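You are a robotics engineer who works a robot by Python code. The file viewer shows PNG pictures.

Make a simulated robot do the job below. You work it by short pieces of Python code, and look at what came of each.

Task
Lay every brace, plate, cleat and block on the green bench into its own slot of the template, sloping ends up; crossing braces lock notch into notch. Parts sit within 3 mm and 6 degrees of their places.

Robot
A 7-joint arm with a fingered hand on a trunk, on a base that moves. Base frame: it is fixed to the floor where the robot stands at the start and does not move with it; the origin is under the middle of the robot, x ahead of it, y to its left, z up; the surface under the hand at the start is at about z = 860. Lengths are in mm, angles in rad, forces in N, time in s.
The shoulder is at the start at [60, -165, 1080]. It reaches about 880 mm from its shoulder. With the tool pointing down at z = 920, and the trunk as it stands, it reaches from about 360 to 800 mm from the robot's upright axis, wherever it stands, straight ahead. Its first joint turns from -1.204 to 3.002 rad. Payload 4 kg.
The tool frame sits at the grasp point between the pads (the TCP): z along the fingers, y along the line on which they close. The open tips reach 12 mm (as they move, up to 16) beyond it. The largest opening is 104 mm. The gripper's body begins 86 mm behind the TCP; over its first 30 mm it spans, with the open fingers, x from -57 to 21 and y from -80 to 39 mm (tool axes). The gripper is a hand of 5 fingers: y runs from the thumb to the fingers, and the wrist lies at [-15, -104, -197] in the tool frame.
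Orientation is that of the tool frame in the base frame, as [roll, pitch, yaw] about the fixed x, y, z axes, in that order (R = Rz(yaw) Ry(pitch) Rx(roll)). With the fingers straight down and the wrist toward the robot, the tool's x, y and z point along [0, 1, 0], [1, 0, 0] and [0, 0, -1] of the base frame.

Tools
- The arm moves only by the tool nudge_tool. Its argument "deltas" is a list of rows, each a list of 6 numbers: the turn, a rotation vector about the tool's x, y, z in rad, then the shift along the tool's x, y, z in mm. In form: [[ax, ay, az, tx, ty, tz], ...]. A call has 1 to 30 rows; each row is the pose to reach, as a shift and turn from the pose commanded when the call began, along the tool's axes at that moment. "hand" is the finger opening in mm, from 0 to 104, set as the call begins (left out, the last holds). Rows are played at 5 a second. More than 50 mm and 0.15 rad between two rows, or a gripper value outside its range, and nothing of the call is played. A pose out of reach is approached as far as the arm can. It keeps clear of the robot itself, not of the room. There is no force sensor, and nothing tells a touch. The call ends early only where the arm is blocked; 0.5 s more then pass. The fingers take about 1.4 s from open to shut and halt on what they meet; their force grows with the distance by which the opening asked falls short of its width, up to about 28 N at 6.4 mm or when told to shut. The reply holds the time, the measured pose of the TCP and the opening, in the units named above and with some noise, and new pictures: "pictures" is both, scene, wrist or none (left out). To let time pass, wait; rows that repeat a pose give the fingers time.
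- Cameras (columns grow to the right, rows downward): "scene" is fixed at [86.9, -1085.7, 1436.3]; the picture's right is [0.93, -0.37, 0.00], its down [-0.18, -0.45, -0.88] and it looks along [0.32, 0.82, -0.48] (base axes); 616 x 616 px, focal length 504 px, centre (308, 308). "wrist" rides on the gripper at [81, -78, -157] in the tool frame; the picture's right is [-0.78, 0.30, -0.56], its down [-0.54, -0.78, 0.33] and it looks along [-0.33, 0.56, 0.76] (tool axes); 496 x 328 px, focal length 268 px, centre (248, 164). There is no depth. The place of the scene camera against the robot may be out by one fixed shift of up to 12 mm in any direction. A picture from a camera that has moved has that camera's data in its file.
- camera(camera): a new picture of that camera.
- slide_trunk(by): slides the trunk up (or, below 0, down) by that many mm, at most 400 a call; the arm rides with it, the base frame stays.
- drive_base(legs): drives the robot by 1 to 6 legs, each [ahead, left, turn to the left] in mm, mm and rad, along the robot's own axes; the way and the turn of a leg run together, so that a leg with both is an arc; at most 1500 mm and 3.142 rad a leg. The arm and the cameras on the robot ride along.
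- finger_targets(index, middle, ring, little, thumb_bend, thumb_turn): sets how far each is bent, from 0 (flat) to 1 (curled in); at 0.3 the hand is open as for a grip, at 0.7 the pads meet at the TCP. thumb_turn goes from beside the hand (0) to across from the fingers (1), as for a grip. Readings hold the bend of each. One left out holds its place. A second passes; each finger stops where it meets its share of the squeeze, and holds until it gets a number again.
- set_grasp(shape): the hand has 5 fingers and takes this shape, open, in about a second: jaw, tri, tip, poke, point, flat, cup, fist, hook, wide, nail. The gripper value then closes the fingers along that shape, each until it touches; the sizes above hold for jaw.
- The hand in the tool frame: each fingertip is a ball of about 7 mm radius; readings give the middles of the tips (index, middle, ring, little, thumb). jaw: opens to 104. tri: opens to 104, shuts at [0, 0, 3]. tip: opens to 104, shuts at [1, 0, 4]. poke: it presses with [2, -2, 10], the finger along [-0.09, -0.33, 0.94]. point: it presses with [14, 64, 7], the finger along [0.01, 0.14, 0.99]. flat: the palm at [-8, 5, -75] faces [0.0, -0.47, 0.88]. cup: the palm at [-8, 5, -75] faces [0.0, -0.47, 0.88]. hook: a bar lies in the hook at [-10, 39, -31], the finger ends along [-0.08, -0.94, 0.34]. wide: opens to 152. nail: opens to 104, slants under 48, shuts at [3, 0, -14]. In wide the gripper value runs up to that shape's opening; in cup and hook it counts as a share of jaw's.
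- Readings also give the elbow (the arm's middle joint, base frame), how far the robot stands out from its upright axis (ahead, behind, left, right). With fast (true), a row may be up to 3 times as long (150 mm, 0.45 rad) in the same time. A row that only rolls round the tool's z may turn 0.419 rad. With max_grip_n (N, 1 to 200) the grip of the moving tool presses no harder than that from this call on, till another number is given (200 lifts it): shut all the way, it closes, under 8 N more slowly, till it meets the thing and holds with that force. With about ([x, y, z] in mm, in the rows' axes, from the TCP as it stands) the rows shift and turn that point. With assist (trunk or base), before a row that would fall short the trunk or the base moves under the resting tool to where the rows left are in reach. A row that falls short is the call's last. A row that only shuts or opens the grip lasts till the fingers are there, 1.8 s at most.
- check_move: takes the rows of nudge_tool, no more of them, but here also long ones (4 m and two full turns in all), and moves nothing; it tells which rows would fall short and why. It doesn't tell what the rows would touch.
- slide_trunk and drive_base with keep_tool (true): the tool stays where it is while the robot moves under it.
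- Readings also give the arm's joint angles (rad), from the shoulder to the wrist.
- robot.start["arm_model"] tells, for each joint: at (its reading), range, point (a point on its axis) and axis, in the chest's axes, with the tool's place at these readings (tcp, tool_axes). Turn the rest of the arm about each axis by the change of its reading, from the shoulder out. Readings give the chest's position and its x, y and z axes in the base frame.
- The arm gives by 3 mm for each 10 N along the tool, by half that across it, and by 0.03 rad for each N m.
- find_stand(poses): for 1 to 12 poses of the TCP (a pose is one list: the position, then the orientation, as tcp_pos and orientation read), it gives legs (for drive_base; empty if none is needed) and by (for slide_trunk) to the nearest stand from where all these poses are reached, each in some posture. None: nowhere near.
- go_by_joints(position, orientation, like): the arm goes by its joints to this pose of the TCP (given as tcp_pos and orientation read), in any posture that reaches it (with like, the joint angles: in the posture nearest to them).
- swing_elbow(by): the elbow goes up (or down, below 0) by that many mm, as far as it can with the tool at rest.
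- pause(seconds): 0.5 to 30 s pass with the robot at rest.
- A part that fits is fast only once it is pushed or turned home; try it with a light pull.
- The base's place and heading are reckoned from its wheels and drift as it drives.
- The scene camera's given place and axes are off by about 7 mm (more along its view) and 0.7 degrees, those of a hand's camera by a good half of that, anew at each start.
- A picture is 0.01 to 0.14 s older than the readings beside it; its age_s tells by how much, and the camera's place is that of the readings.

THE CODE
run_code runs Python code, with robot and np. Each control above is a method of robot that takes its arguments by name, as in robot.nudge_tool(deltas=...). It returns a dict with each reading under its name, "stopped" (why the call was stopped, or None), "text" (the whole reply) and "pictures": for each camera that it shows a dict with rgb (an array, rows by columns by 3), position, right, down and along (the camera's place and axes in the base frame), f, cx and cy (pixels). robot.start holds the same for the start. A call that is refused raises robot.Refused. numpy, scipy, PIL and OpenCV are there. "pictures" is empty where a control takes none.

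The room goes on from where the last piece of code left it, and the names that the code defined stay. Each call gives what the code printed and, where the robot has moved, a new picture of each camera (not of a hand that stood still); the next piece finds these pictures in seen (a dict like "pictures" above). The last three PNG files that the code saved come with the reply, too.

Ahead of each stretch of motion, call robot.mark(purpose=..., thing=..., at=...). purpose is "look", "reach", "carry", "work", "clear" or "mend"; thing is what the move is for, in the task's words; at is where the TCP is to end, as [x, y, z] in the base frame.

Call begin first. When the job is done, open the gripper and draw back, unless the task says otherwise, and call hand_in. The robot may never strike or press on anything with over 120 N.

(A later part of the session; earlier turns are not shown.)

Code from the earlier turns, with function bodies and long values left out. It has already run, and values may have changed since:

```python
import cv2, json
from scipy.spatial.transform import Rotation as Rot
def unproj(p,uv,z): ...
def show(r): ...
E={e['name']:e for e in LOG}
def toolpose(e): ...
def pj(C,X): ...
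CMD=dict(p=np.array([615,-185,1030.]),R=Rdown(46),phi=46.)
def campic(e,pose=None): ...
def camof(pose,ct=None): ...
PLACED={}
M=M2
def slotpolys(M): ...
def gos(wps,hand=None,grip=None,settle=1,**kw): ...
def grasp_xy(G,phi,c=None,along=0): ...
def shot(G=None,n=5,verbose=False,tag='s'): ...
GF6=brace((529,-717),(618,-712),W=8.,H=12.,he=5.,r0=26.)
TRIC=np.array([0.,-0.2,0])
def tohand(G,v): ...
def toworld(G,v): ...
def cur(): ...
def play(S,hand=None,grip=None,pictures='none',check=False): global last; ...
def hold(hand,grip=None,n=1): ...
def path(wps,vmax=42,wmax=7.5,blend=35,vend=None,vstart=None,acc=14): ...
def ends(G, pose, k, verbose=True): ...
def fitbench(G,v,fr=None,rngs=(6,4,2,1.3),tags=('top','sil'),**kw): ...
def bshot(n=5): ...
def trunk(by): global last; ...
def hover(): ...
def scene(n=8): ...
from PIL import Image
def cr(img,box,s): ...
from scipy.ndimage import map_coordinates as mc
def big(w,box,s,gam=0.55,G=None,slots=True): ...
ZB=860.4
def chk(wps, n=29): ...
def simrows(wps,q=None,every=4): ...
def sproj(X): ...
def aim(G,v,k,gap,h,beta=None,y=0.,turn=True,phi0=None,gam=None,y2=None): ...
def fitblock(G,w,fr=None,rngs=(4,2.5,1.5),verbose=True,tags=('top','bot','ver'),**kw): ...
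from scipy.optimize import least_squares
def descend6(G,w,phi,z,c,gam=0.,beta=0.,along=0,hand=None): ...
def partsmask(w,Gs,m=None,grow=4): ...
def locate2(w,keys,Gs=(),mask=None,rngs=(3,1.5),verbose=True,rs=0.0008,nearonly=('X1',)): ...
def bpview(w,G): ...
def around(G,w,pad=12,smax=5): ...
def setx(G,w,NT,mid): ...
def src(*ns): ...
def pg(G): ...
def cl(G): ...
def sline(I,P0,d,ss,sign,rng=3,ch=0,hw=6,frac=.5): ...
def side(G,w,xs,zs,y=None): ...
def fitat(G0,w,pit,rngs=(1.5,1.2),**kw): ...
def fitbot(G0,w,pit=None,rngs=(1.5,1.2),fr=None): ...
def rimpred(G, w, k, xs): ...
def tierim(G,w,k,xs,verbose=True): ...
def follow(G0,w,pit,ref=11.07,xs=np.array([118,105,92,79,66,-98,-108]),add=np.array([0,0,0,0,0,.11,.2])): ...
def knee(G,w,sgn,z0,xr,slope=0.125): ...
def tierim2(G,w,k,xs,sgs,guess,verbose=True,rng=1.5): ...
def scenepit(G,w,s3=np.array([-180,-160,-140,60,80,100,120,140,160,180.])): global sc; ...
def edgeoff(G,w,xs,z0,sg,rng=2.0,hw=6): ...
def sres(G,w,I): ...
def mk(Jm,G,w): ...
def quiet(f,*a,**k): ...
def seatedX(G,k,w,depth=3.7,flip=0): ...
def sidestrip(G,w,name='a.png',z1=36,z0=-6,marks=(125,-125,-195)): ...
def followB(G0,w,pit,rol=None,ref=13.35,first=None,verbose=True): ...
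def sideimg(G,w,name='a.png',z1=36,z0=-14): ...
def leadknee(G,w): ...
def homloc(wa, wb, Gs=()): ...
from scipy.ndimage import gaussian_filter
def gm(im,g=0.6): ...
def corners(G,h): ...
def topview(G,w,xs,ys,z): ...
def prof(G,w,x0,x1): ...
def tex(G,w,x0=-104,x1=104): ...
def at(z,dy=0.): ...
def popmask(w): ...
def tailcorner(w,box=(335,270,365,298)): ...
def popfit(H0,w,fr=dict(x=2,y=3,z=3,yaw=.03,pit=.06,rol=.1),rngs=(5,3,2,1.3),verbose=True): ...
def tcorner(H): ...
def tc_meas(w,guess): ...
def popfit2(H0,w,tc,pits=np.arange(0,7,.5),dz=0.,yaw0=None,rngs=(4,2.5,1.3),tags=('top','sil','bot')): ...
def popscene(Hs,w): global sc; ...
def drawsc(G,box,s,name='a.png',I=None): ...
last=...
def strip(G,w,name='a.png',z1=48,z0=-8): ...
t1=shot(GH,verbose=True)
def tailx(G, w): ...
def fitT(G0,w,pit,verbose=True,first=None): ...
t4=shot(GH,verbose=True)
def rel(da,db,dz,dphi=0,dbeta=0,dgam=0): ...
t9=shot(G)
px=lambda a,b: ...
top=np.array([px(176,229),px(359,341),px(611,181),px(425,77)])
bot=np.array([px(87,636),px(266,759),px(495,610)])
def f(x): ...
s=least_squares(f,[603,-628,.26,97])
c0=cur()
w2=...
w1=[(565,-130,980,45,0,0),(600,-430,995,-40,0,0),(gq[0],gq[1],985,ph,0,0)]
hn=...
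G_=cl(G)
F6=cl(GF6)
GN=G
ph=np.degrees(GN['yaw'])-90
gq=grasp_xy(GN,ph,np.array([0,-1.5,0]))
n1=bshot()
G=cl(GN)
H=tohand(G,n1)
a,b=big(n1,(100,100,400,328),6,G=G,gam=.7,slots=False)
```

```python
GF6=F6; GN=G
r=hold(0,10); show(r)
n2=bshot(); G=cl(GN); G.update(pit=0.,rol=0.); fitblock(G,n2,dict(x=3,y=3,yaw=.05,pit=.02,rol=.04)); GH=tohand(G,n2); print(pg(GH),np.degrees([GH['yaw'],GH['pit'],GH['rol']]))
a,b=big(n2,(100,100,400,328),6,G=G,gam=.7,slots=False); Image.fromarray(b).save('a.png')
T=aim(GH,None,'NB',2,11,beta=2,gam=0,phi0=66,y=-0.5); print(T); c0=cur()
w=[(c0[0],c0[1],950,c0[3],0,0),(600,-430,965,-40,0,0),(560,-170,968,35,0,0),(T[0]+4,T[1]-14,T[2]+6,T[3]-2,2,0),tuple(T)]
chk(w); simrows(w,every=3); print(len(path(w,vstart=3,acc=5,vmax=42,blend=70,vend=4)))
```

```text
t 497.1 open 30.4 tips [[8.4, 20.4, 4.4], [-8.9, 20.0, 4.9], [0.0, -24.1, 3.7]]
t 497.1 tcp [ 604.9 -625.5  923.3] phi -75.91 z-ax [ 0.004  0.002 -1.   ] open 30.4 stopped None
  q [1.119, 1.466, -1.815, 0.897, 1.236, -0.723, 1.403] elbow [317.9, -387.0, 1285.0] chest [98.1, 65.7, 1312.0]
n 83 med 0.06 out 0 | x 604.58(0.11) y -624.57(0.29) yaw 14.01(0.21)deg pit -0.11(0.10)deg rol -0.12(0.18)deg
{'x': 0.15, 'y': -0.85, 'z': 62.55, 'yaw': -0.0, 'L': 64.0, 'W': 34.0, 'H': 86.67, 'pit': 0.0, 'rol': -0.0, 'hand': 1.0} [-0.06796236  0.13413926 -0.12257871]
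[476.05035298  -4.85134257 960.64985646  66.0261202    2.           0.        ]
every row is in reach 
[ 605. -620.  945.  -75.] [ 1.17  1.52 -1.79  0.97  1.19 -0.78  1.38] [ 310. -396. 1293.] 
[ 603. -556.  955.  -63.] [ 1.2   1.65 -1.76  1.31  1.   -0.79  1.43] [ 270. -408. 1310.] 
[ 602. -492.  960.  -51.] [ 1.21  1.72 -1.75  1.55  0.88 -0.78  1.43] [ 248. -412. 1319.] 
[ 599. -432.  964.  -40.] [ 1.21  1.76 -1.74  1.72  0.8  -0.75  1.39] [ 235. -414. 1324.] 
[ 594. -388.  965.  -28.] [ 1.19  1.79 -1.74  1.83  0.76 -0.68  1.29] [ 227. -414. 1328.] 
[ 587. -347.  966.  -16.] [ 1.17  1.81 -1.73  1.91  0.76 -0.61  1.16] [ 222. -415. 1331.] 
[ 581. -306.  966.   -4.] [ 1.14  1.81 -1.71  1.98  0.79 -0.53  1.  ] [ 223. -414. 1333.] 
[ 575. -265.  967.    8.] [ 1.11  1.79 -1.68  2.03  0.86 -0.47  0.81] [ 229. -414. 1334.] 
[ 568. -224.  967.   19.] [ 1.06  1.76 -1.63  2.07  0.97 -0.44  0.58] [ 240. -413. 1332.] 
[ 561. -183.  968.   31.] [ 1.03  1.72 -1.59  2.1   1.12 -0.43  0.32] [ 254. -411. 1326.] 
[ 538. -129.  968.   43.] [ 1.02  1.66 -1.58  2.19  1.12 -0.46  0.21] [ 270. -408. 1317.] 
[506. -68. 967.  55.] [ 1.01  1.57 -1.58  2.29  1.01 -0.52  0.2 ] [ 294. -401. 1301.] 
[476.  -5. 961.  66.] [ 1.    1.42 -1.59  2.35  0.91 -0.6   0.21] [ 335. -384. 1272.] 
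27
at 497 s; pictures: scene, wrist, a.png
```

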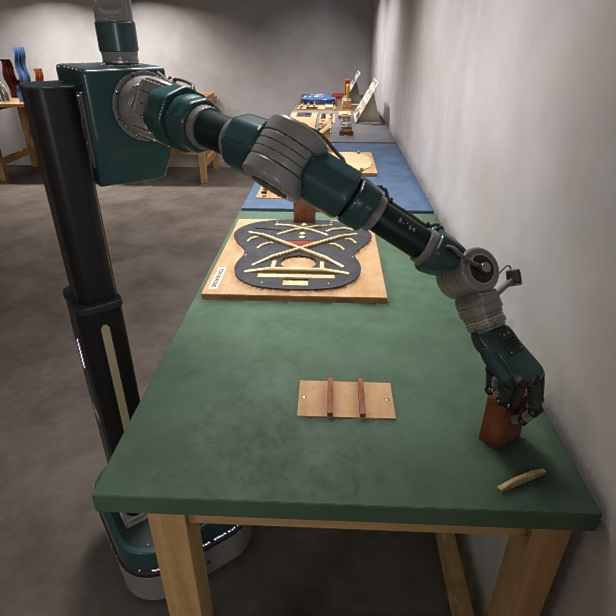

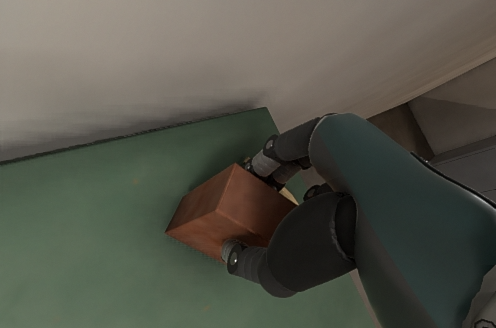

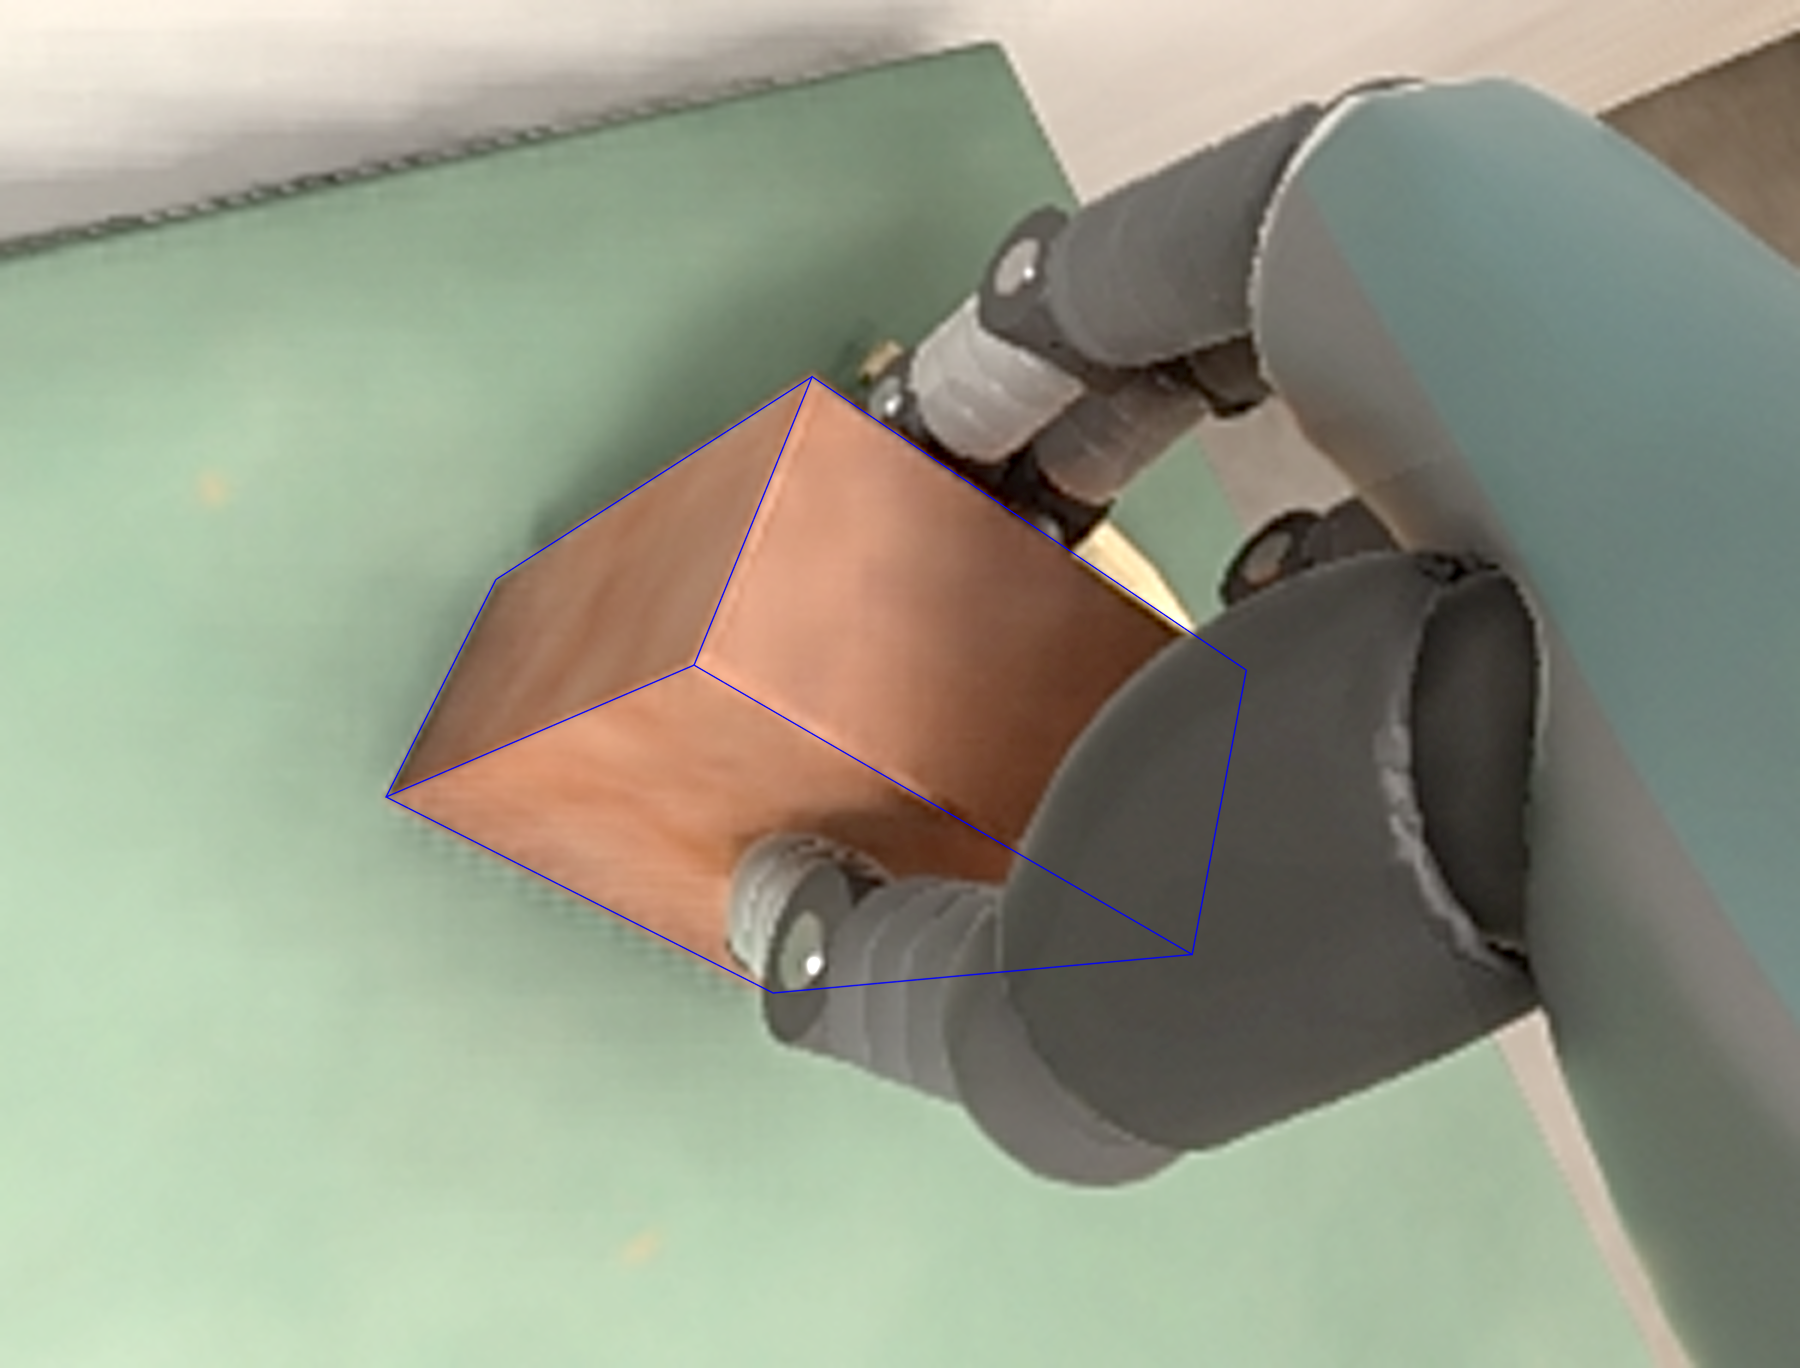

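```python
w=[(c0[0],c0[1],950,c0[3],0,0),(600,-430,968,-40,0,0),(560,-170,972,35,0,0),(T[0]+4,T[1]-14,T[2]+6,T[3]-2,2,0),tuple(T)]
robot.mark(purpose='carry',thing='neck block',at=[476.,-5.,945.])
r=gos(w,settle=2,vstart=3,acc=5,vmax=42,blend=70,vend=4); print(last['fingertips'])
b1=shot(GH,verbose=True); G=cl(GH); fitblock(G,b1,dict(x=3,y=3,z=1.5,yaw=.04,pit=.04,rol=.05),rngs=(6,4,2.5,1.5)); ends(G,E[b1]['pose'],'NB')
a,b=big(b1,(100,110,340,300),7,G=G,gam=.7); Image.fromarray(b).save('a.png')
```

```text
t 503.8 tcp [474.3  -4.8 961.5] phi 66.19 z-ax [ 0.031 -0.012 -0.999] open 29.0 stopped None
  q [1.021, 1.417, -1.618, 2.354, 0.895, -0.595, 0.225] elbow [332.3, -381.3, 1276.4] chest [98.1, 68.5, 1316.1]
[[8.8, 21.1, 3.9], [-8.9, 20.0, 4.9], [-24.6, -4.2, -65.2], [-37.6, -3.7, -71.7], [-0.3, -24.2, 3.2]]
s201 n 0 20 med 0.03 out 0 vs readings [-0.1 -0.1 -0.1] [0.  0.1 0. ] sd [0.36 0.65 0.5 ] | vs cmd [-1.14  0.36  0.42]
n 86 med 0.09 out 0 | x -1.32(0.12) y -3.21(0.18) z 66.68(0.57) yaw 1.54(0.15)deg pit 1.40(0.07)deg rol 1.38(0.10)deg
NB lead gap 2.27 y -3.84 h 6.72 | tail gap -1.37 y -1.93 h 10.34 | turn 1.72 roll 1.3
at 504 s; pictures: scene, wrist, a.png
```

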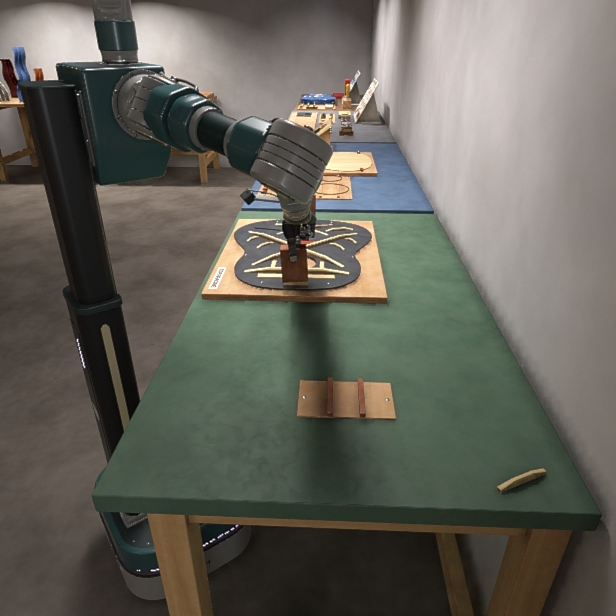

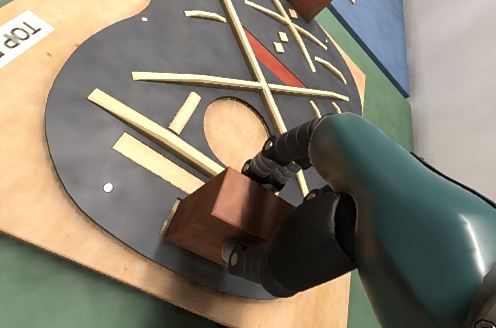

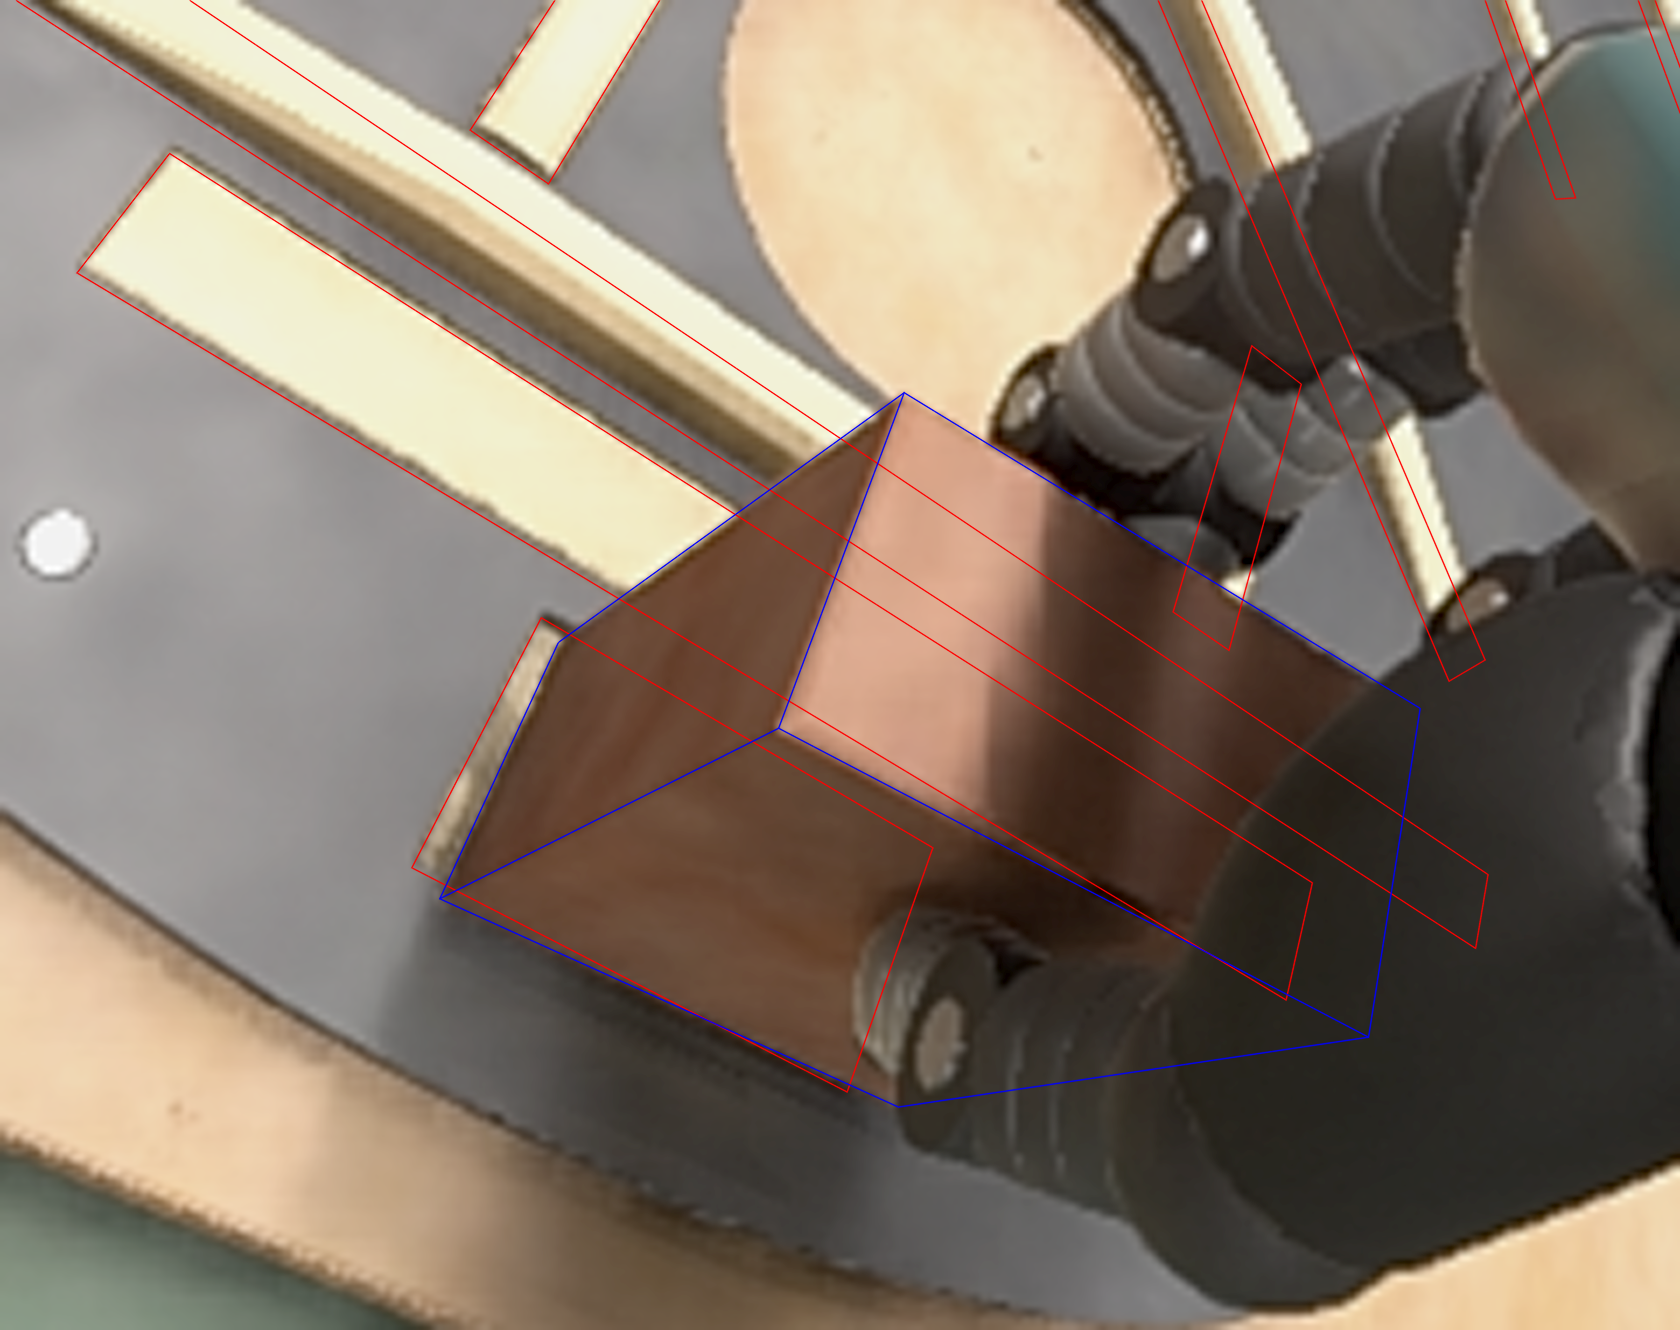

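```python
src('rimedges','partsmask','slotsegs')
p_old=E[b1]['pose']
ph_=homloc(t9,b1,Gs=[G]) if False else None
ms=locate2(b1,['NB','POP'],Gs=[G]); ends(G,E[b1]['pose'],'NB')
a,b=big(b1,(150,185,240,275),14,G=G,gam=.6); Image.fromarray(np.hstack([a[:,:950],b[:,:950]])).save('a.png')
sc=scene(8); box=(270,236,320,296); im=cr(np.clip(sc['rgb'],0,255).astype(np.uint8),box,18).copy(); im=(255*(im/255.)**.7).astype(np.uint8); Gw=toworld(G,b1)
for h in (0,Gw['H']): cv2.polylines(im,[np.round((sproj(corners(Gw,h))-box[:2])*18).astype(np.int32)],True,(0,0,255),1)
cv2.polylines(im,[np.round((sproj(np.array([np.r_[p[:2],M['zt']] for p in slotpolys(M)['NB']]))-box[:2])*18).astype(np.int32)],True,(255,0,0),1)
Image.fromarray(im).save('c.png')
```

```text
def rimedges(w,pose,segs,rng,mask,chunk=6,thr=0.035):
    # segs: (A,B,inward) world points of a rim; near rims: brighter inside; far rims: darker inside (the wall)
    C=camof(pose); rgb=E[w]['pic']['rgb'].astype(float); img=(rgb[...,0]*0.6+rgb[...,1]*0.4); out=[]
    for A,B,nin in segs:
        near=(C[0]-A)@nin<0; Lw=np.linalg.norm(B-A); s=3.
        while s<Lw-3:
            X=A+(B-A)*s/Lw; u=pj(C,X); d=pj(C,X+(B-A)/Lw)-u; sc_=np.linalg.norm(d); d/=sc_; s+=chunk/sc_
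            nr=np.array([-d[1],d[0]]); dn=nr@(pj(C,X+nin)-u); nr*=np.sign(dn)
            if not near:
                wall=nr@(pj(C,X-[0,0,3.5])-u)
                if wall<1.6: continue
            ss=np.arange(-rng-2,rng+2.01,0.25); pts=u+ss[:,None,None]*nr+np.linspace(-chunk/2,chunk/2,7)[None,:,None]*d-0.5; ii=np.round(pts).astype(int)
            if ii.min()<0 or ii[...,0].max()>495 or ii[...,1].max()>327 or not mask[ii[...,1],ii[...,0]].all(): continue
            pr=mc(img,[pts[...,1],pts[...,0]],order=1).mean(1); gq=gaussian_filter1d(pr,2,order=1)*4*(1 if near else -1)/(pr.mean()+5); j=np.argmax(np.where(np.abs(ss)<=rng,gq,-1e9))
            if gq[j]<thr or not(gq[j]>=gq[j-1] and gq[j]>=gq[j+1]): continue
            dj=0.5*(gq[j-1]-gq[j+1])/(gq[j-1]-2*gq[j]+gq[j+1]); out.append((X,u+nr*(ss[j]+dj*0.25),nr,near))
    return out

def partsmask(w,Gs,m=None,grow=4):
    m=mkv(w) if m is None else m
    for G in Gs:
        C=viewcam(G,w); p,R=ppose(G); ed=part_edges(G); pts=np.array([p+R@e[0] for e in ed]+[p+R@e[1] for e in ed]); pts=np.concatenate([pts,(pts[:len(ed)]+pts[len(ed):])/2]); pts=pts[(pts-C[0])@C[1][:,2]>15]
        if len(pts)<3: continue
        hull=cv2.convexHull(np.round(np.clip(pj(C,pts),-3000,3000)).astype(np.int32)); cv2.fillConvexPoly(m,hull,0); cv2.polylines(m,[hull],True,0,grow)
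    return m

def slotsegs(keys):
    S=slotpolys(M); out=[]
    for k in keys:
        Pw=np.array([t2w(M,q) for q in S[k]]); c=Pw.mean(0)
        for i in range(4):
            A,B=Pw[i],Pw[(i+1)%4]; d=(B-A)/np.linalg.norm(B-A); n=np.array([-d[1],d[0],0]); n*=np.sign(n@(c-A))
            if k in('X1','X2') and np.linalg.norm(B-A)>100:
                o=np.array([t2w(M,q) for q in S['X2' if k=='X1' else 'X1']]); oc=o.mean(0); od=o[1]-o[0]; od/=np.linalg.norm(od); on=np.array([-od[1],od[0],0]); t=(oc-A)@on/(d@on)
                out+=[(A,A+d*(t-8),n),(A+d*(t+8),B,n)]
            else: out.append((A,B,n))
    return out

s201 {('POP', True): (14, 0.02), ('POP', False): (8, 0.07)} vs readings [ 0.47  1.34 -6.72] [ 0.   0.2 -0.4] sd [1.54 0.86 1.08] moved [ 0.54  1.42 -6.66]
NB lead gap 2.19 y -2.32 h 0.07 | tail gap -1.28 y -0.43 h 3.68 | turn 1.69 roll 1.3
at 504 s; pictures: a.png, c.png
```

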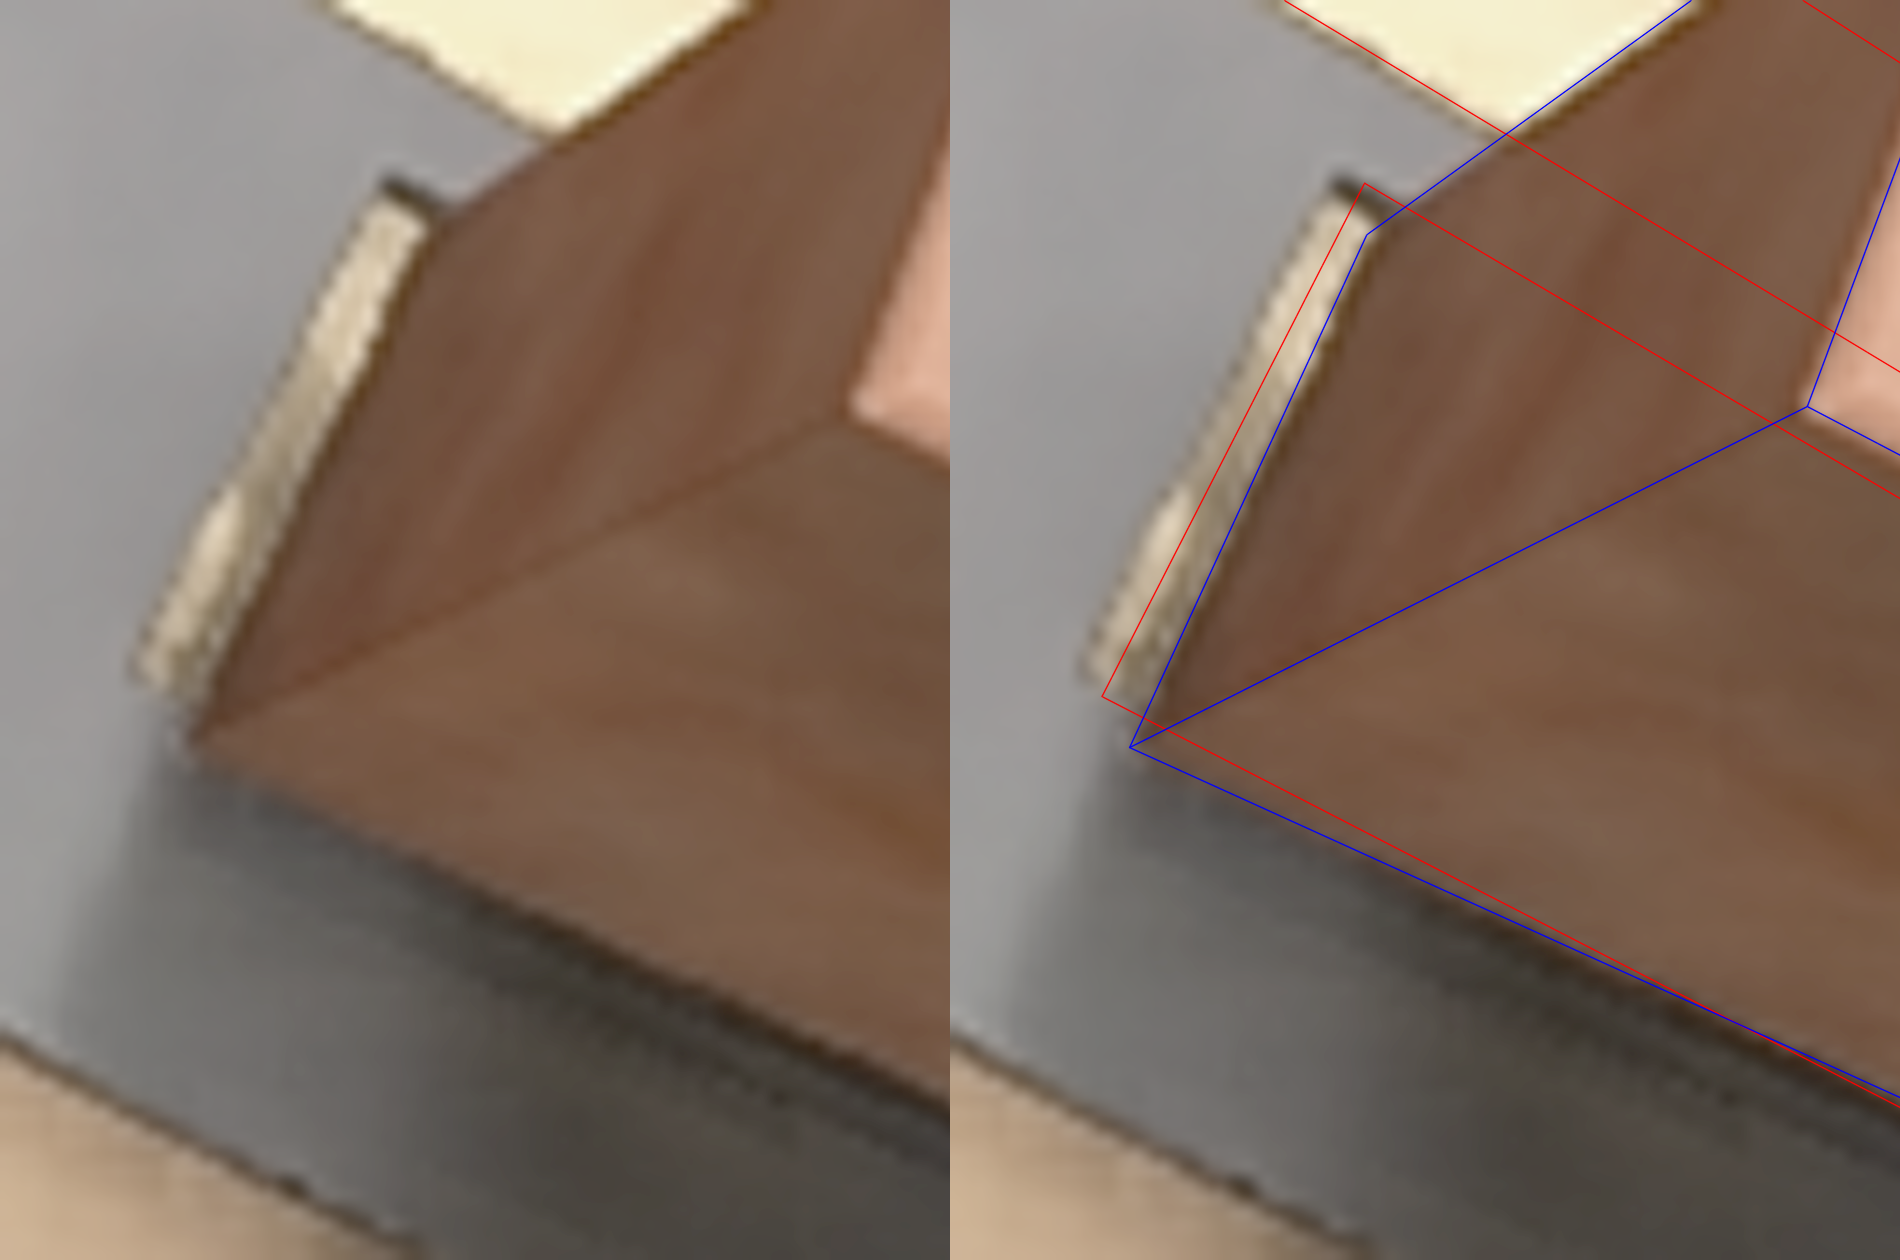

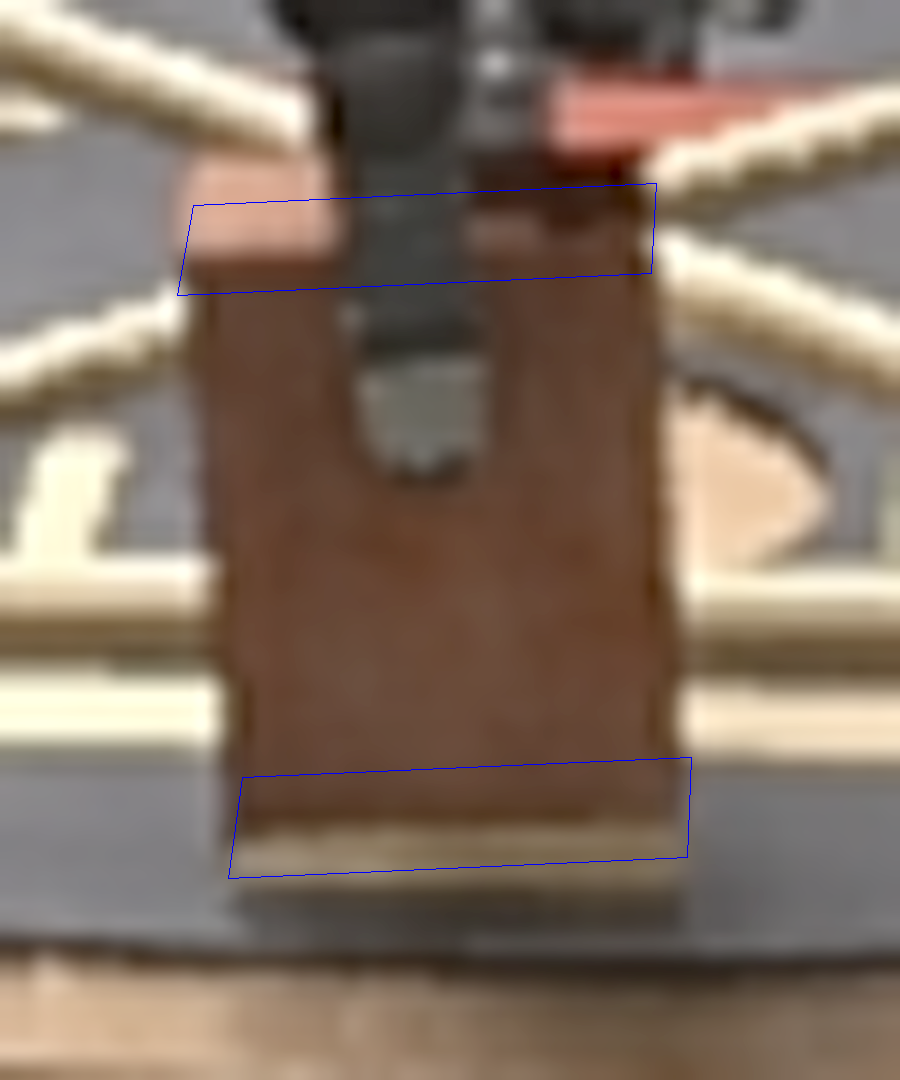

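```python
E[b1]['pose']=p_old
Gs=[PLACED[k] for k in('TR','X1','X2','SHL','SHR')]
def homloc2(wa,wb,Gsa,Gsb,rad=170):
    Ca=camof(E[wa]['pose']); ma=partsmask(wa,Gsa,grow=10); mb=partsmask(wb,Gsb,grow=10)
    pre=lambda w:np.log(E[w]['pic']['rgb'].astype(float).mean(2)+15)
    sa=np.linalg.norm(Ca[0]-[430,40,886])/np.linalg.norm(camof(E[wb]['pose'])[0]-[430,40,886])
    hp=lambda g,s:gaussian_filter(g,s)-gaussian_filter(g,3.5*s); ga=hp(pre(wa),1.0*max(sa**-1,1)); gb=hp(pre(wb),1.0*max(sa,1)); gy,gx=np.gradient(ga); ii=np.argwhere((np.hypot(gx,gy)>0.02)&(ma>0)); cp=campic(E[wa])
    X=np.array([unproj(cp,(j+.5,i+.5),M['zt']+0.2) for i,j in ii]); k=np.linalg.norm(X[:,:2]-E[wb]['pose'][0][:2],axis=1)<rad; X=X[k]; va=ga[ii[k,0],ii[k,1]]
    p0,R0=toolpose(E[wb]); P=lambda x:(p0+x[:3],Rot.from_rotvec(x[3:]).as_matrix()@R0); uv=pj(camof(E[wb]['pose']),X); ok=(uv[:,0]>4)&(uv[:,0]<492)&(uv[:,1]>4)&(uv[:,1]<324); ok[ok]&=mb[uv[ok,1].astype(int),uv[ok,0].astype(int)]>0; X=X[ok]; va=va[ok]
    def f(x): uv=pj(camof(P(x)),X)-.5; return np.r_[(mc(gb,[uv[:,1],uv[:,0]],order=1,mode='nearest')-va)/0.15,x[:3]/0.8,x[3:]/0.0008]
    pose=E[wb]['pose']; s=least_squares(f,np.r_[pose[0]-p0,Rot.from_matrix(pose[1]@R0.T).as_rotvec()],loss='soft_l1',f_scale=.3,x_scale=[1,1,1,.003,.003,.003]); print(wb,'n',len(X),'moved',np.round(P(s.x)[0]-pose[0],2),'vs readings',np.round(s.x[:3],2),np.round(s.x[3:]*1e3,1)); return P(s.x)
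for wa in (t9,t1,t4):
    Ga=[] if wa==t9 else [fitT(dict(PLACED['TR'],hand=True,x=1,y=-2.2,z=13.6,yaw=-.02,pit=0,rol=.02),wa,-1,first=(8,4),verbose=False)]
    P_=homloc2(wa,b1,Gs+Ga,Gs+[G]); ends(G,P_,'NB')
ends(G,p_old,'NB')
a,b=big(b1,(150,185,240,275),14,G=G,gam=.6); Image.fromarray(np.hstack([a[:,:950],b[:,:950]])).save('a.png')
```

```text
s201 n 5573 moved [-0.12 -0.73  0.34] vs readings [-0.2  -0.81  0.28] [-2.5  4.5  0. ]
NB lead gap 2.25 y -4.84 h 7.17 | tail gap -1.36 y -2.91 h 10.58 | turn 1.73 roll 1.5
s201 n 4964 moved [-0.3  -0.94  0.36] vs readings [-0.37 -1.02  0.29] [1.5 0.  3.7]
NB lead gap 2.37 y -4.83 h 7.09 | tail gap -1.46 y -2.69 h 10.67 | turn 1.92 roll 1.2
s201 n 5494 moved [-0.36 -0.76  0.33] vs readings [-0.43 -0.84  0.27] [0.2 0.2 0.8]
NB lead gap 2.25 y -4.70 h 7.06 | tail gap -1.34 y -2.73 h 10.66 | turn 1.76 roll 1.2
NB lead gap 2.27 y -3.84 h 6.72 | tail gap -1.37 y -1.93 h 10.34 | turn 1.72 roll 1.3
at 504 s; pictures: a.png
```

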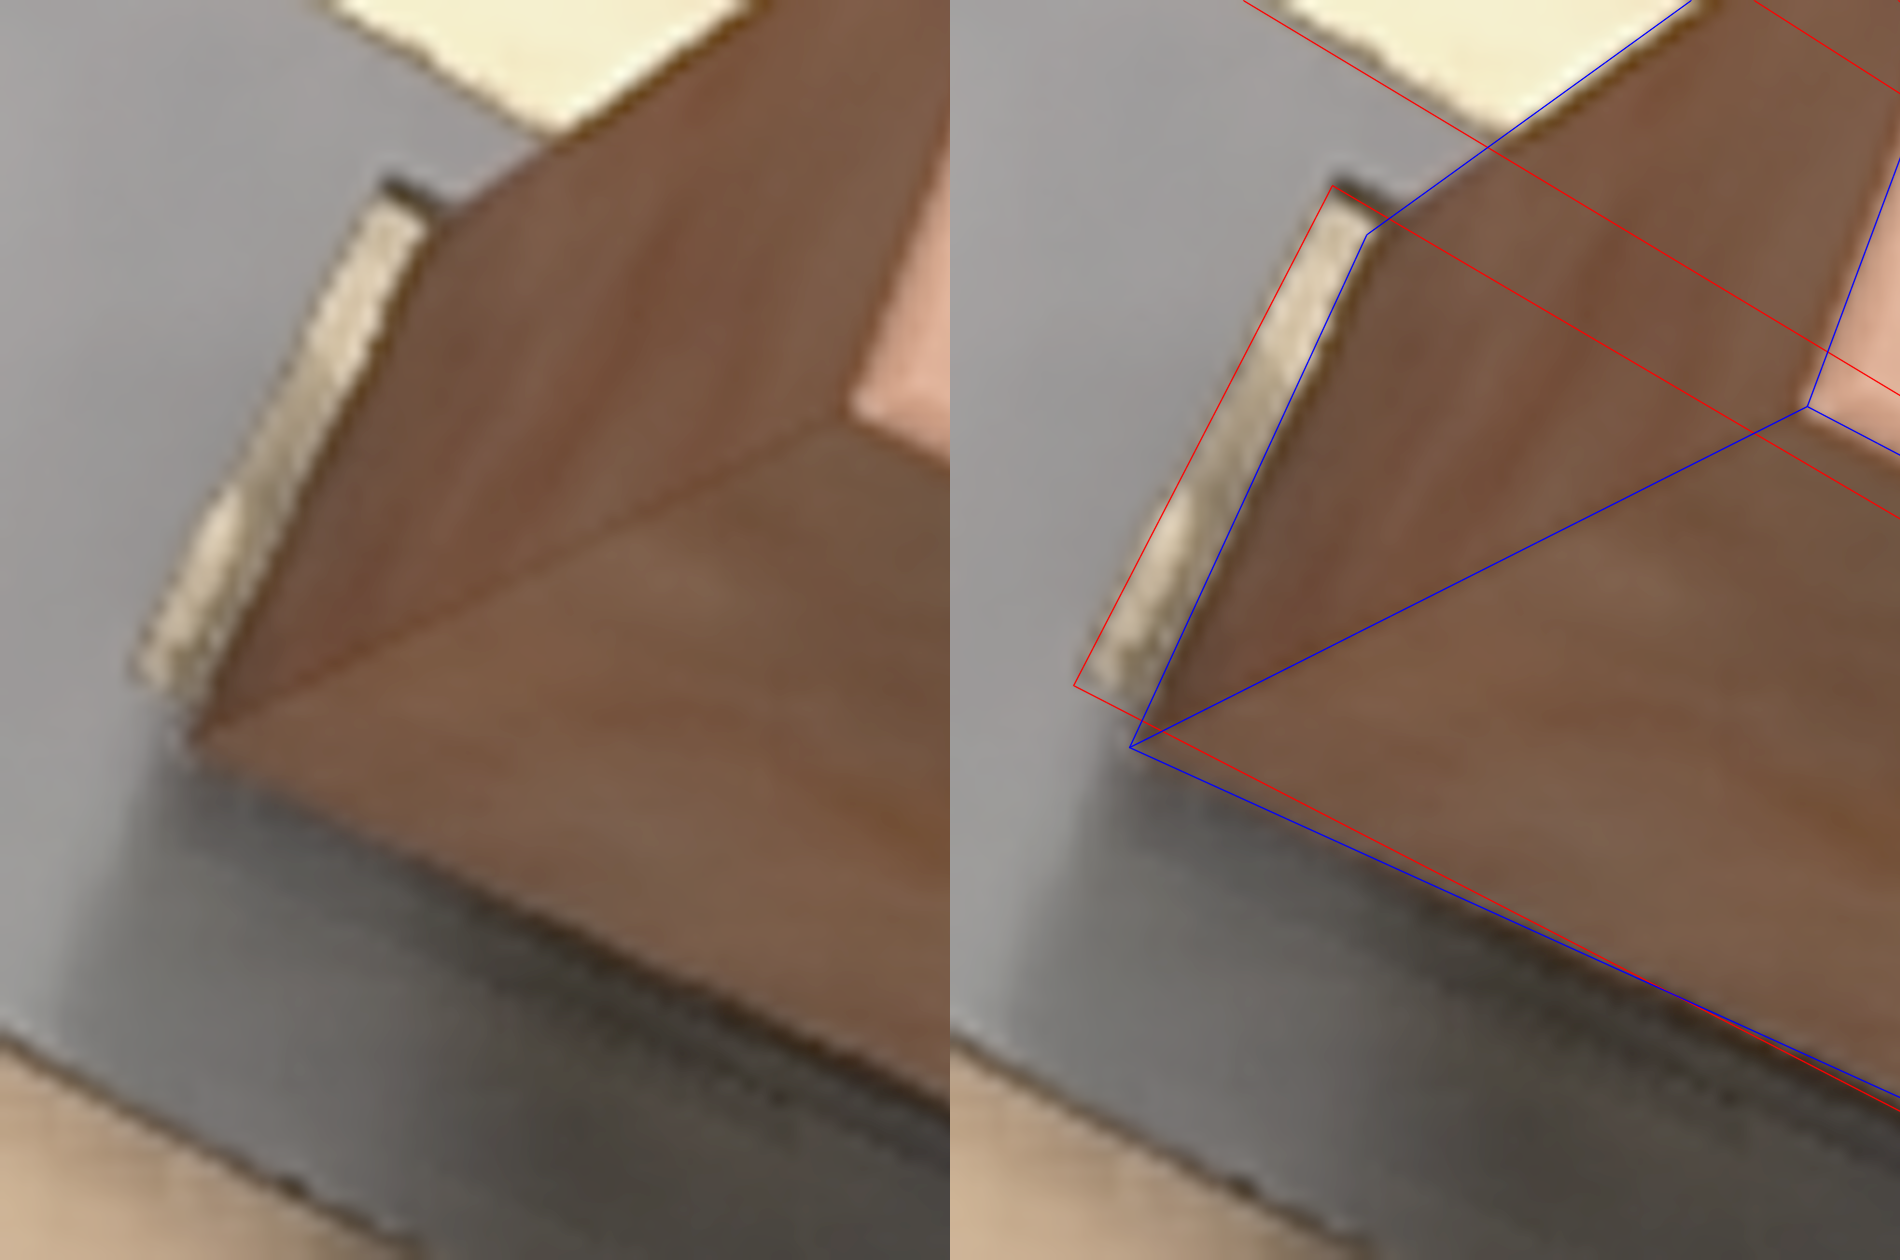

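```python
E[b1]['pose']=P_; GH=G; REFV=t4; REFG=Gs+Ga
T=aim(GH,b1,'NB',2.0,1.8,beta=2.0,y=-0.6,y2=-0.4,gam=0.3); T0=cur(); print(T-T0)
robot.mark(purpose='carry',thing='neck block',at=list(map(float,T[:3])))
S=[T0+(T-T0)*t+[0,0,dz,0,0,0] for t,dz in((.25,.8),(.6,1.5),(.9,1.5),(1,.5),(1,0),(1,0),(1,0))]
r=play(S); show(r)
def bshotN(G0):
    w=shot(G0); K=cl(G0); fitblock(K,w,dict(x=3,y=3,z=1.5,yaw=.04,pit=.04,rol=.05),rngs=(4,2.5,1.5))
    E[w]['pose']=homloc2(REFV,w,REFG,Gs+[K]); ends(K,E[w]['pose'],'NB')
    a,b=big(w,(150,185,240,275),14,G=K,gam=.6); Image.fromarray(np.hstack([a[:,:950],b[:,:950]])).save('a.png')
    global sc
    sc=scene(8); box=(270,236,320,296); im=cr(np.clip(sc['rgb'],0,255).astype(np.uint8),box,14).copy(); im=(255*(im/255.)**.7).astype(np.uint8); raw=im.copy(); Gw=toworld(K,w)
    for h in (0,Gw['H']): cv2.polylines(im,[np.round((sproj(corners(Gw,h))-box[:2])*14).astype(np.int32)],True,(0,0,255),1)
    Image.fromarray(np.hstack([raw,im])).save('c.png'); return w,K
b2,G=bshotN(GH)
```

```text
[ 1.37122943  3.39961934 -5.2841828  -1.59130166  0.          0.3       ]
t 505.2 tcp [475.   -2.  955.9] phi 64.35 z-ax [ 0.032 -0.019 -0.999] open 28.9 stopped None
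  q [1.0, 1.393, -1.611, 2.349, 0.82, -0.611, 0.307] elbow [338.3, -378.4, 1270.7] chest [98.1, 68.5, 1316.1]
s202 n 0 17 med 0.02 out 0 vs readings [ 0.7 -0.1  0.2] [ 0.3 -0.4 -0.2] sd [0.4  0.68 0.5 ] | vs cmd [-0.67 -0.91  0.78]
n 90 med 0.10 out 4 | x -0.61(0.12) y -3.07(0.23) z 67.21(0.58) yaw 0.87(0.16)deg pit 0.87(0.07)deg rol 1.34(0.10)deg
s202 n 5607 moved [ 0.25  0.14 -1.02] vs readings [ 0.94 -0.   -0.87] [4.3 0.2 1.9]
NB lead gap 2.61 y 0.36 h 0.45 | tail gap -1.76 y -0.32 h 3.62 | turn -0.62 roll 1.4
at 505 s; pictures: scene, wrist, a.png, c.png
```

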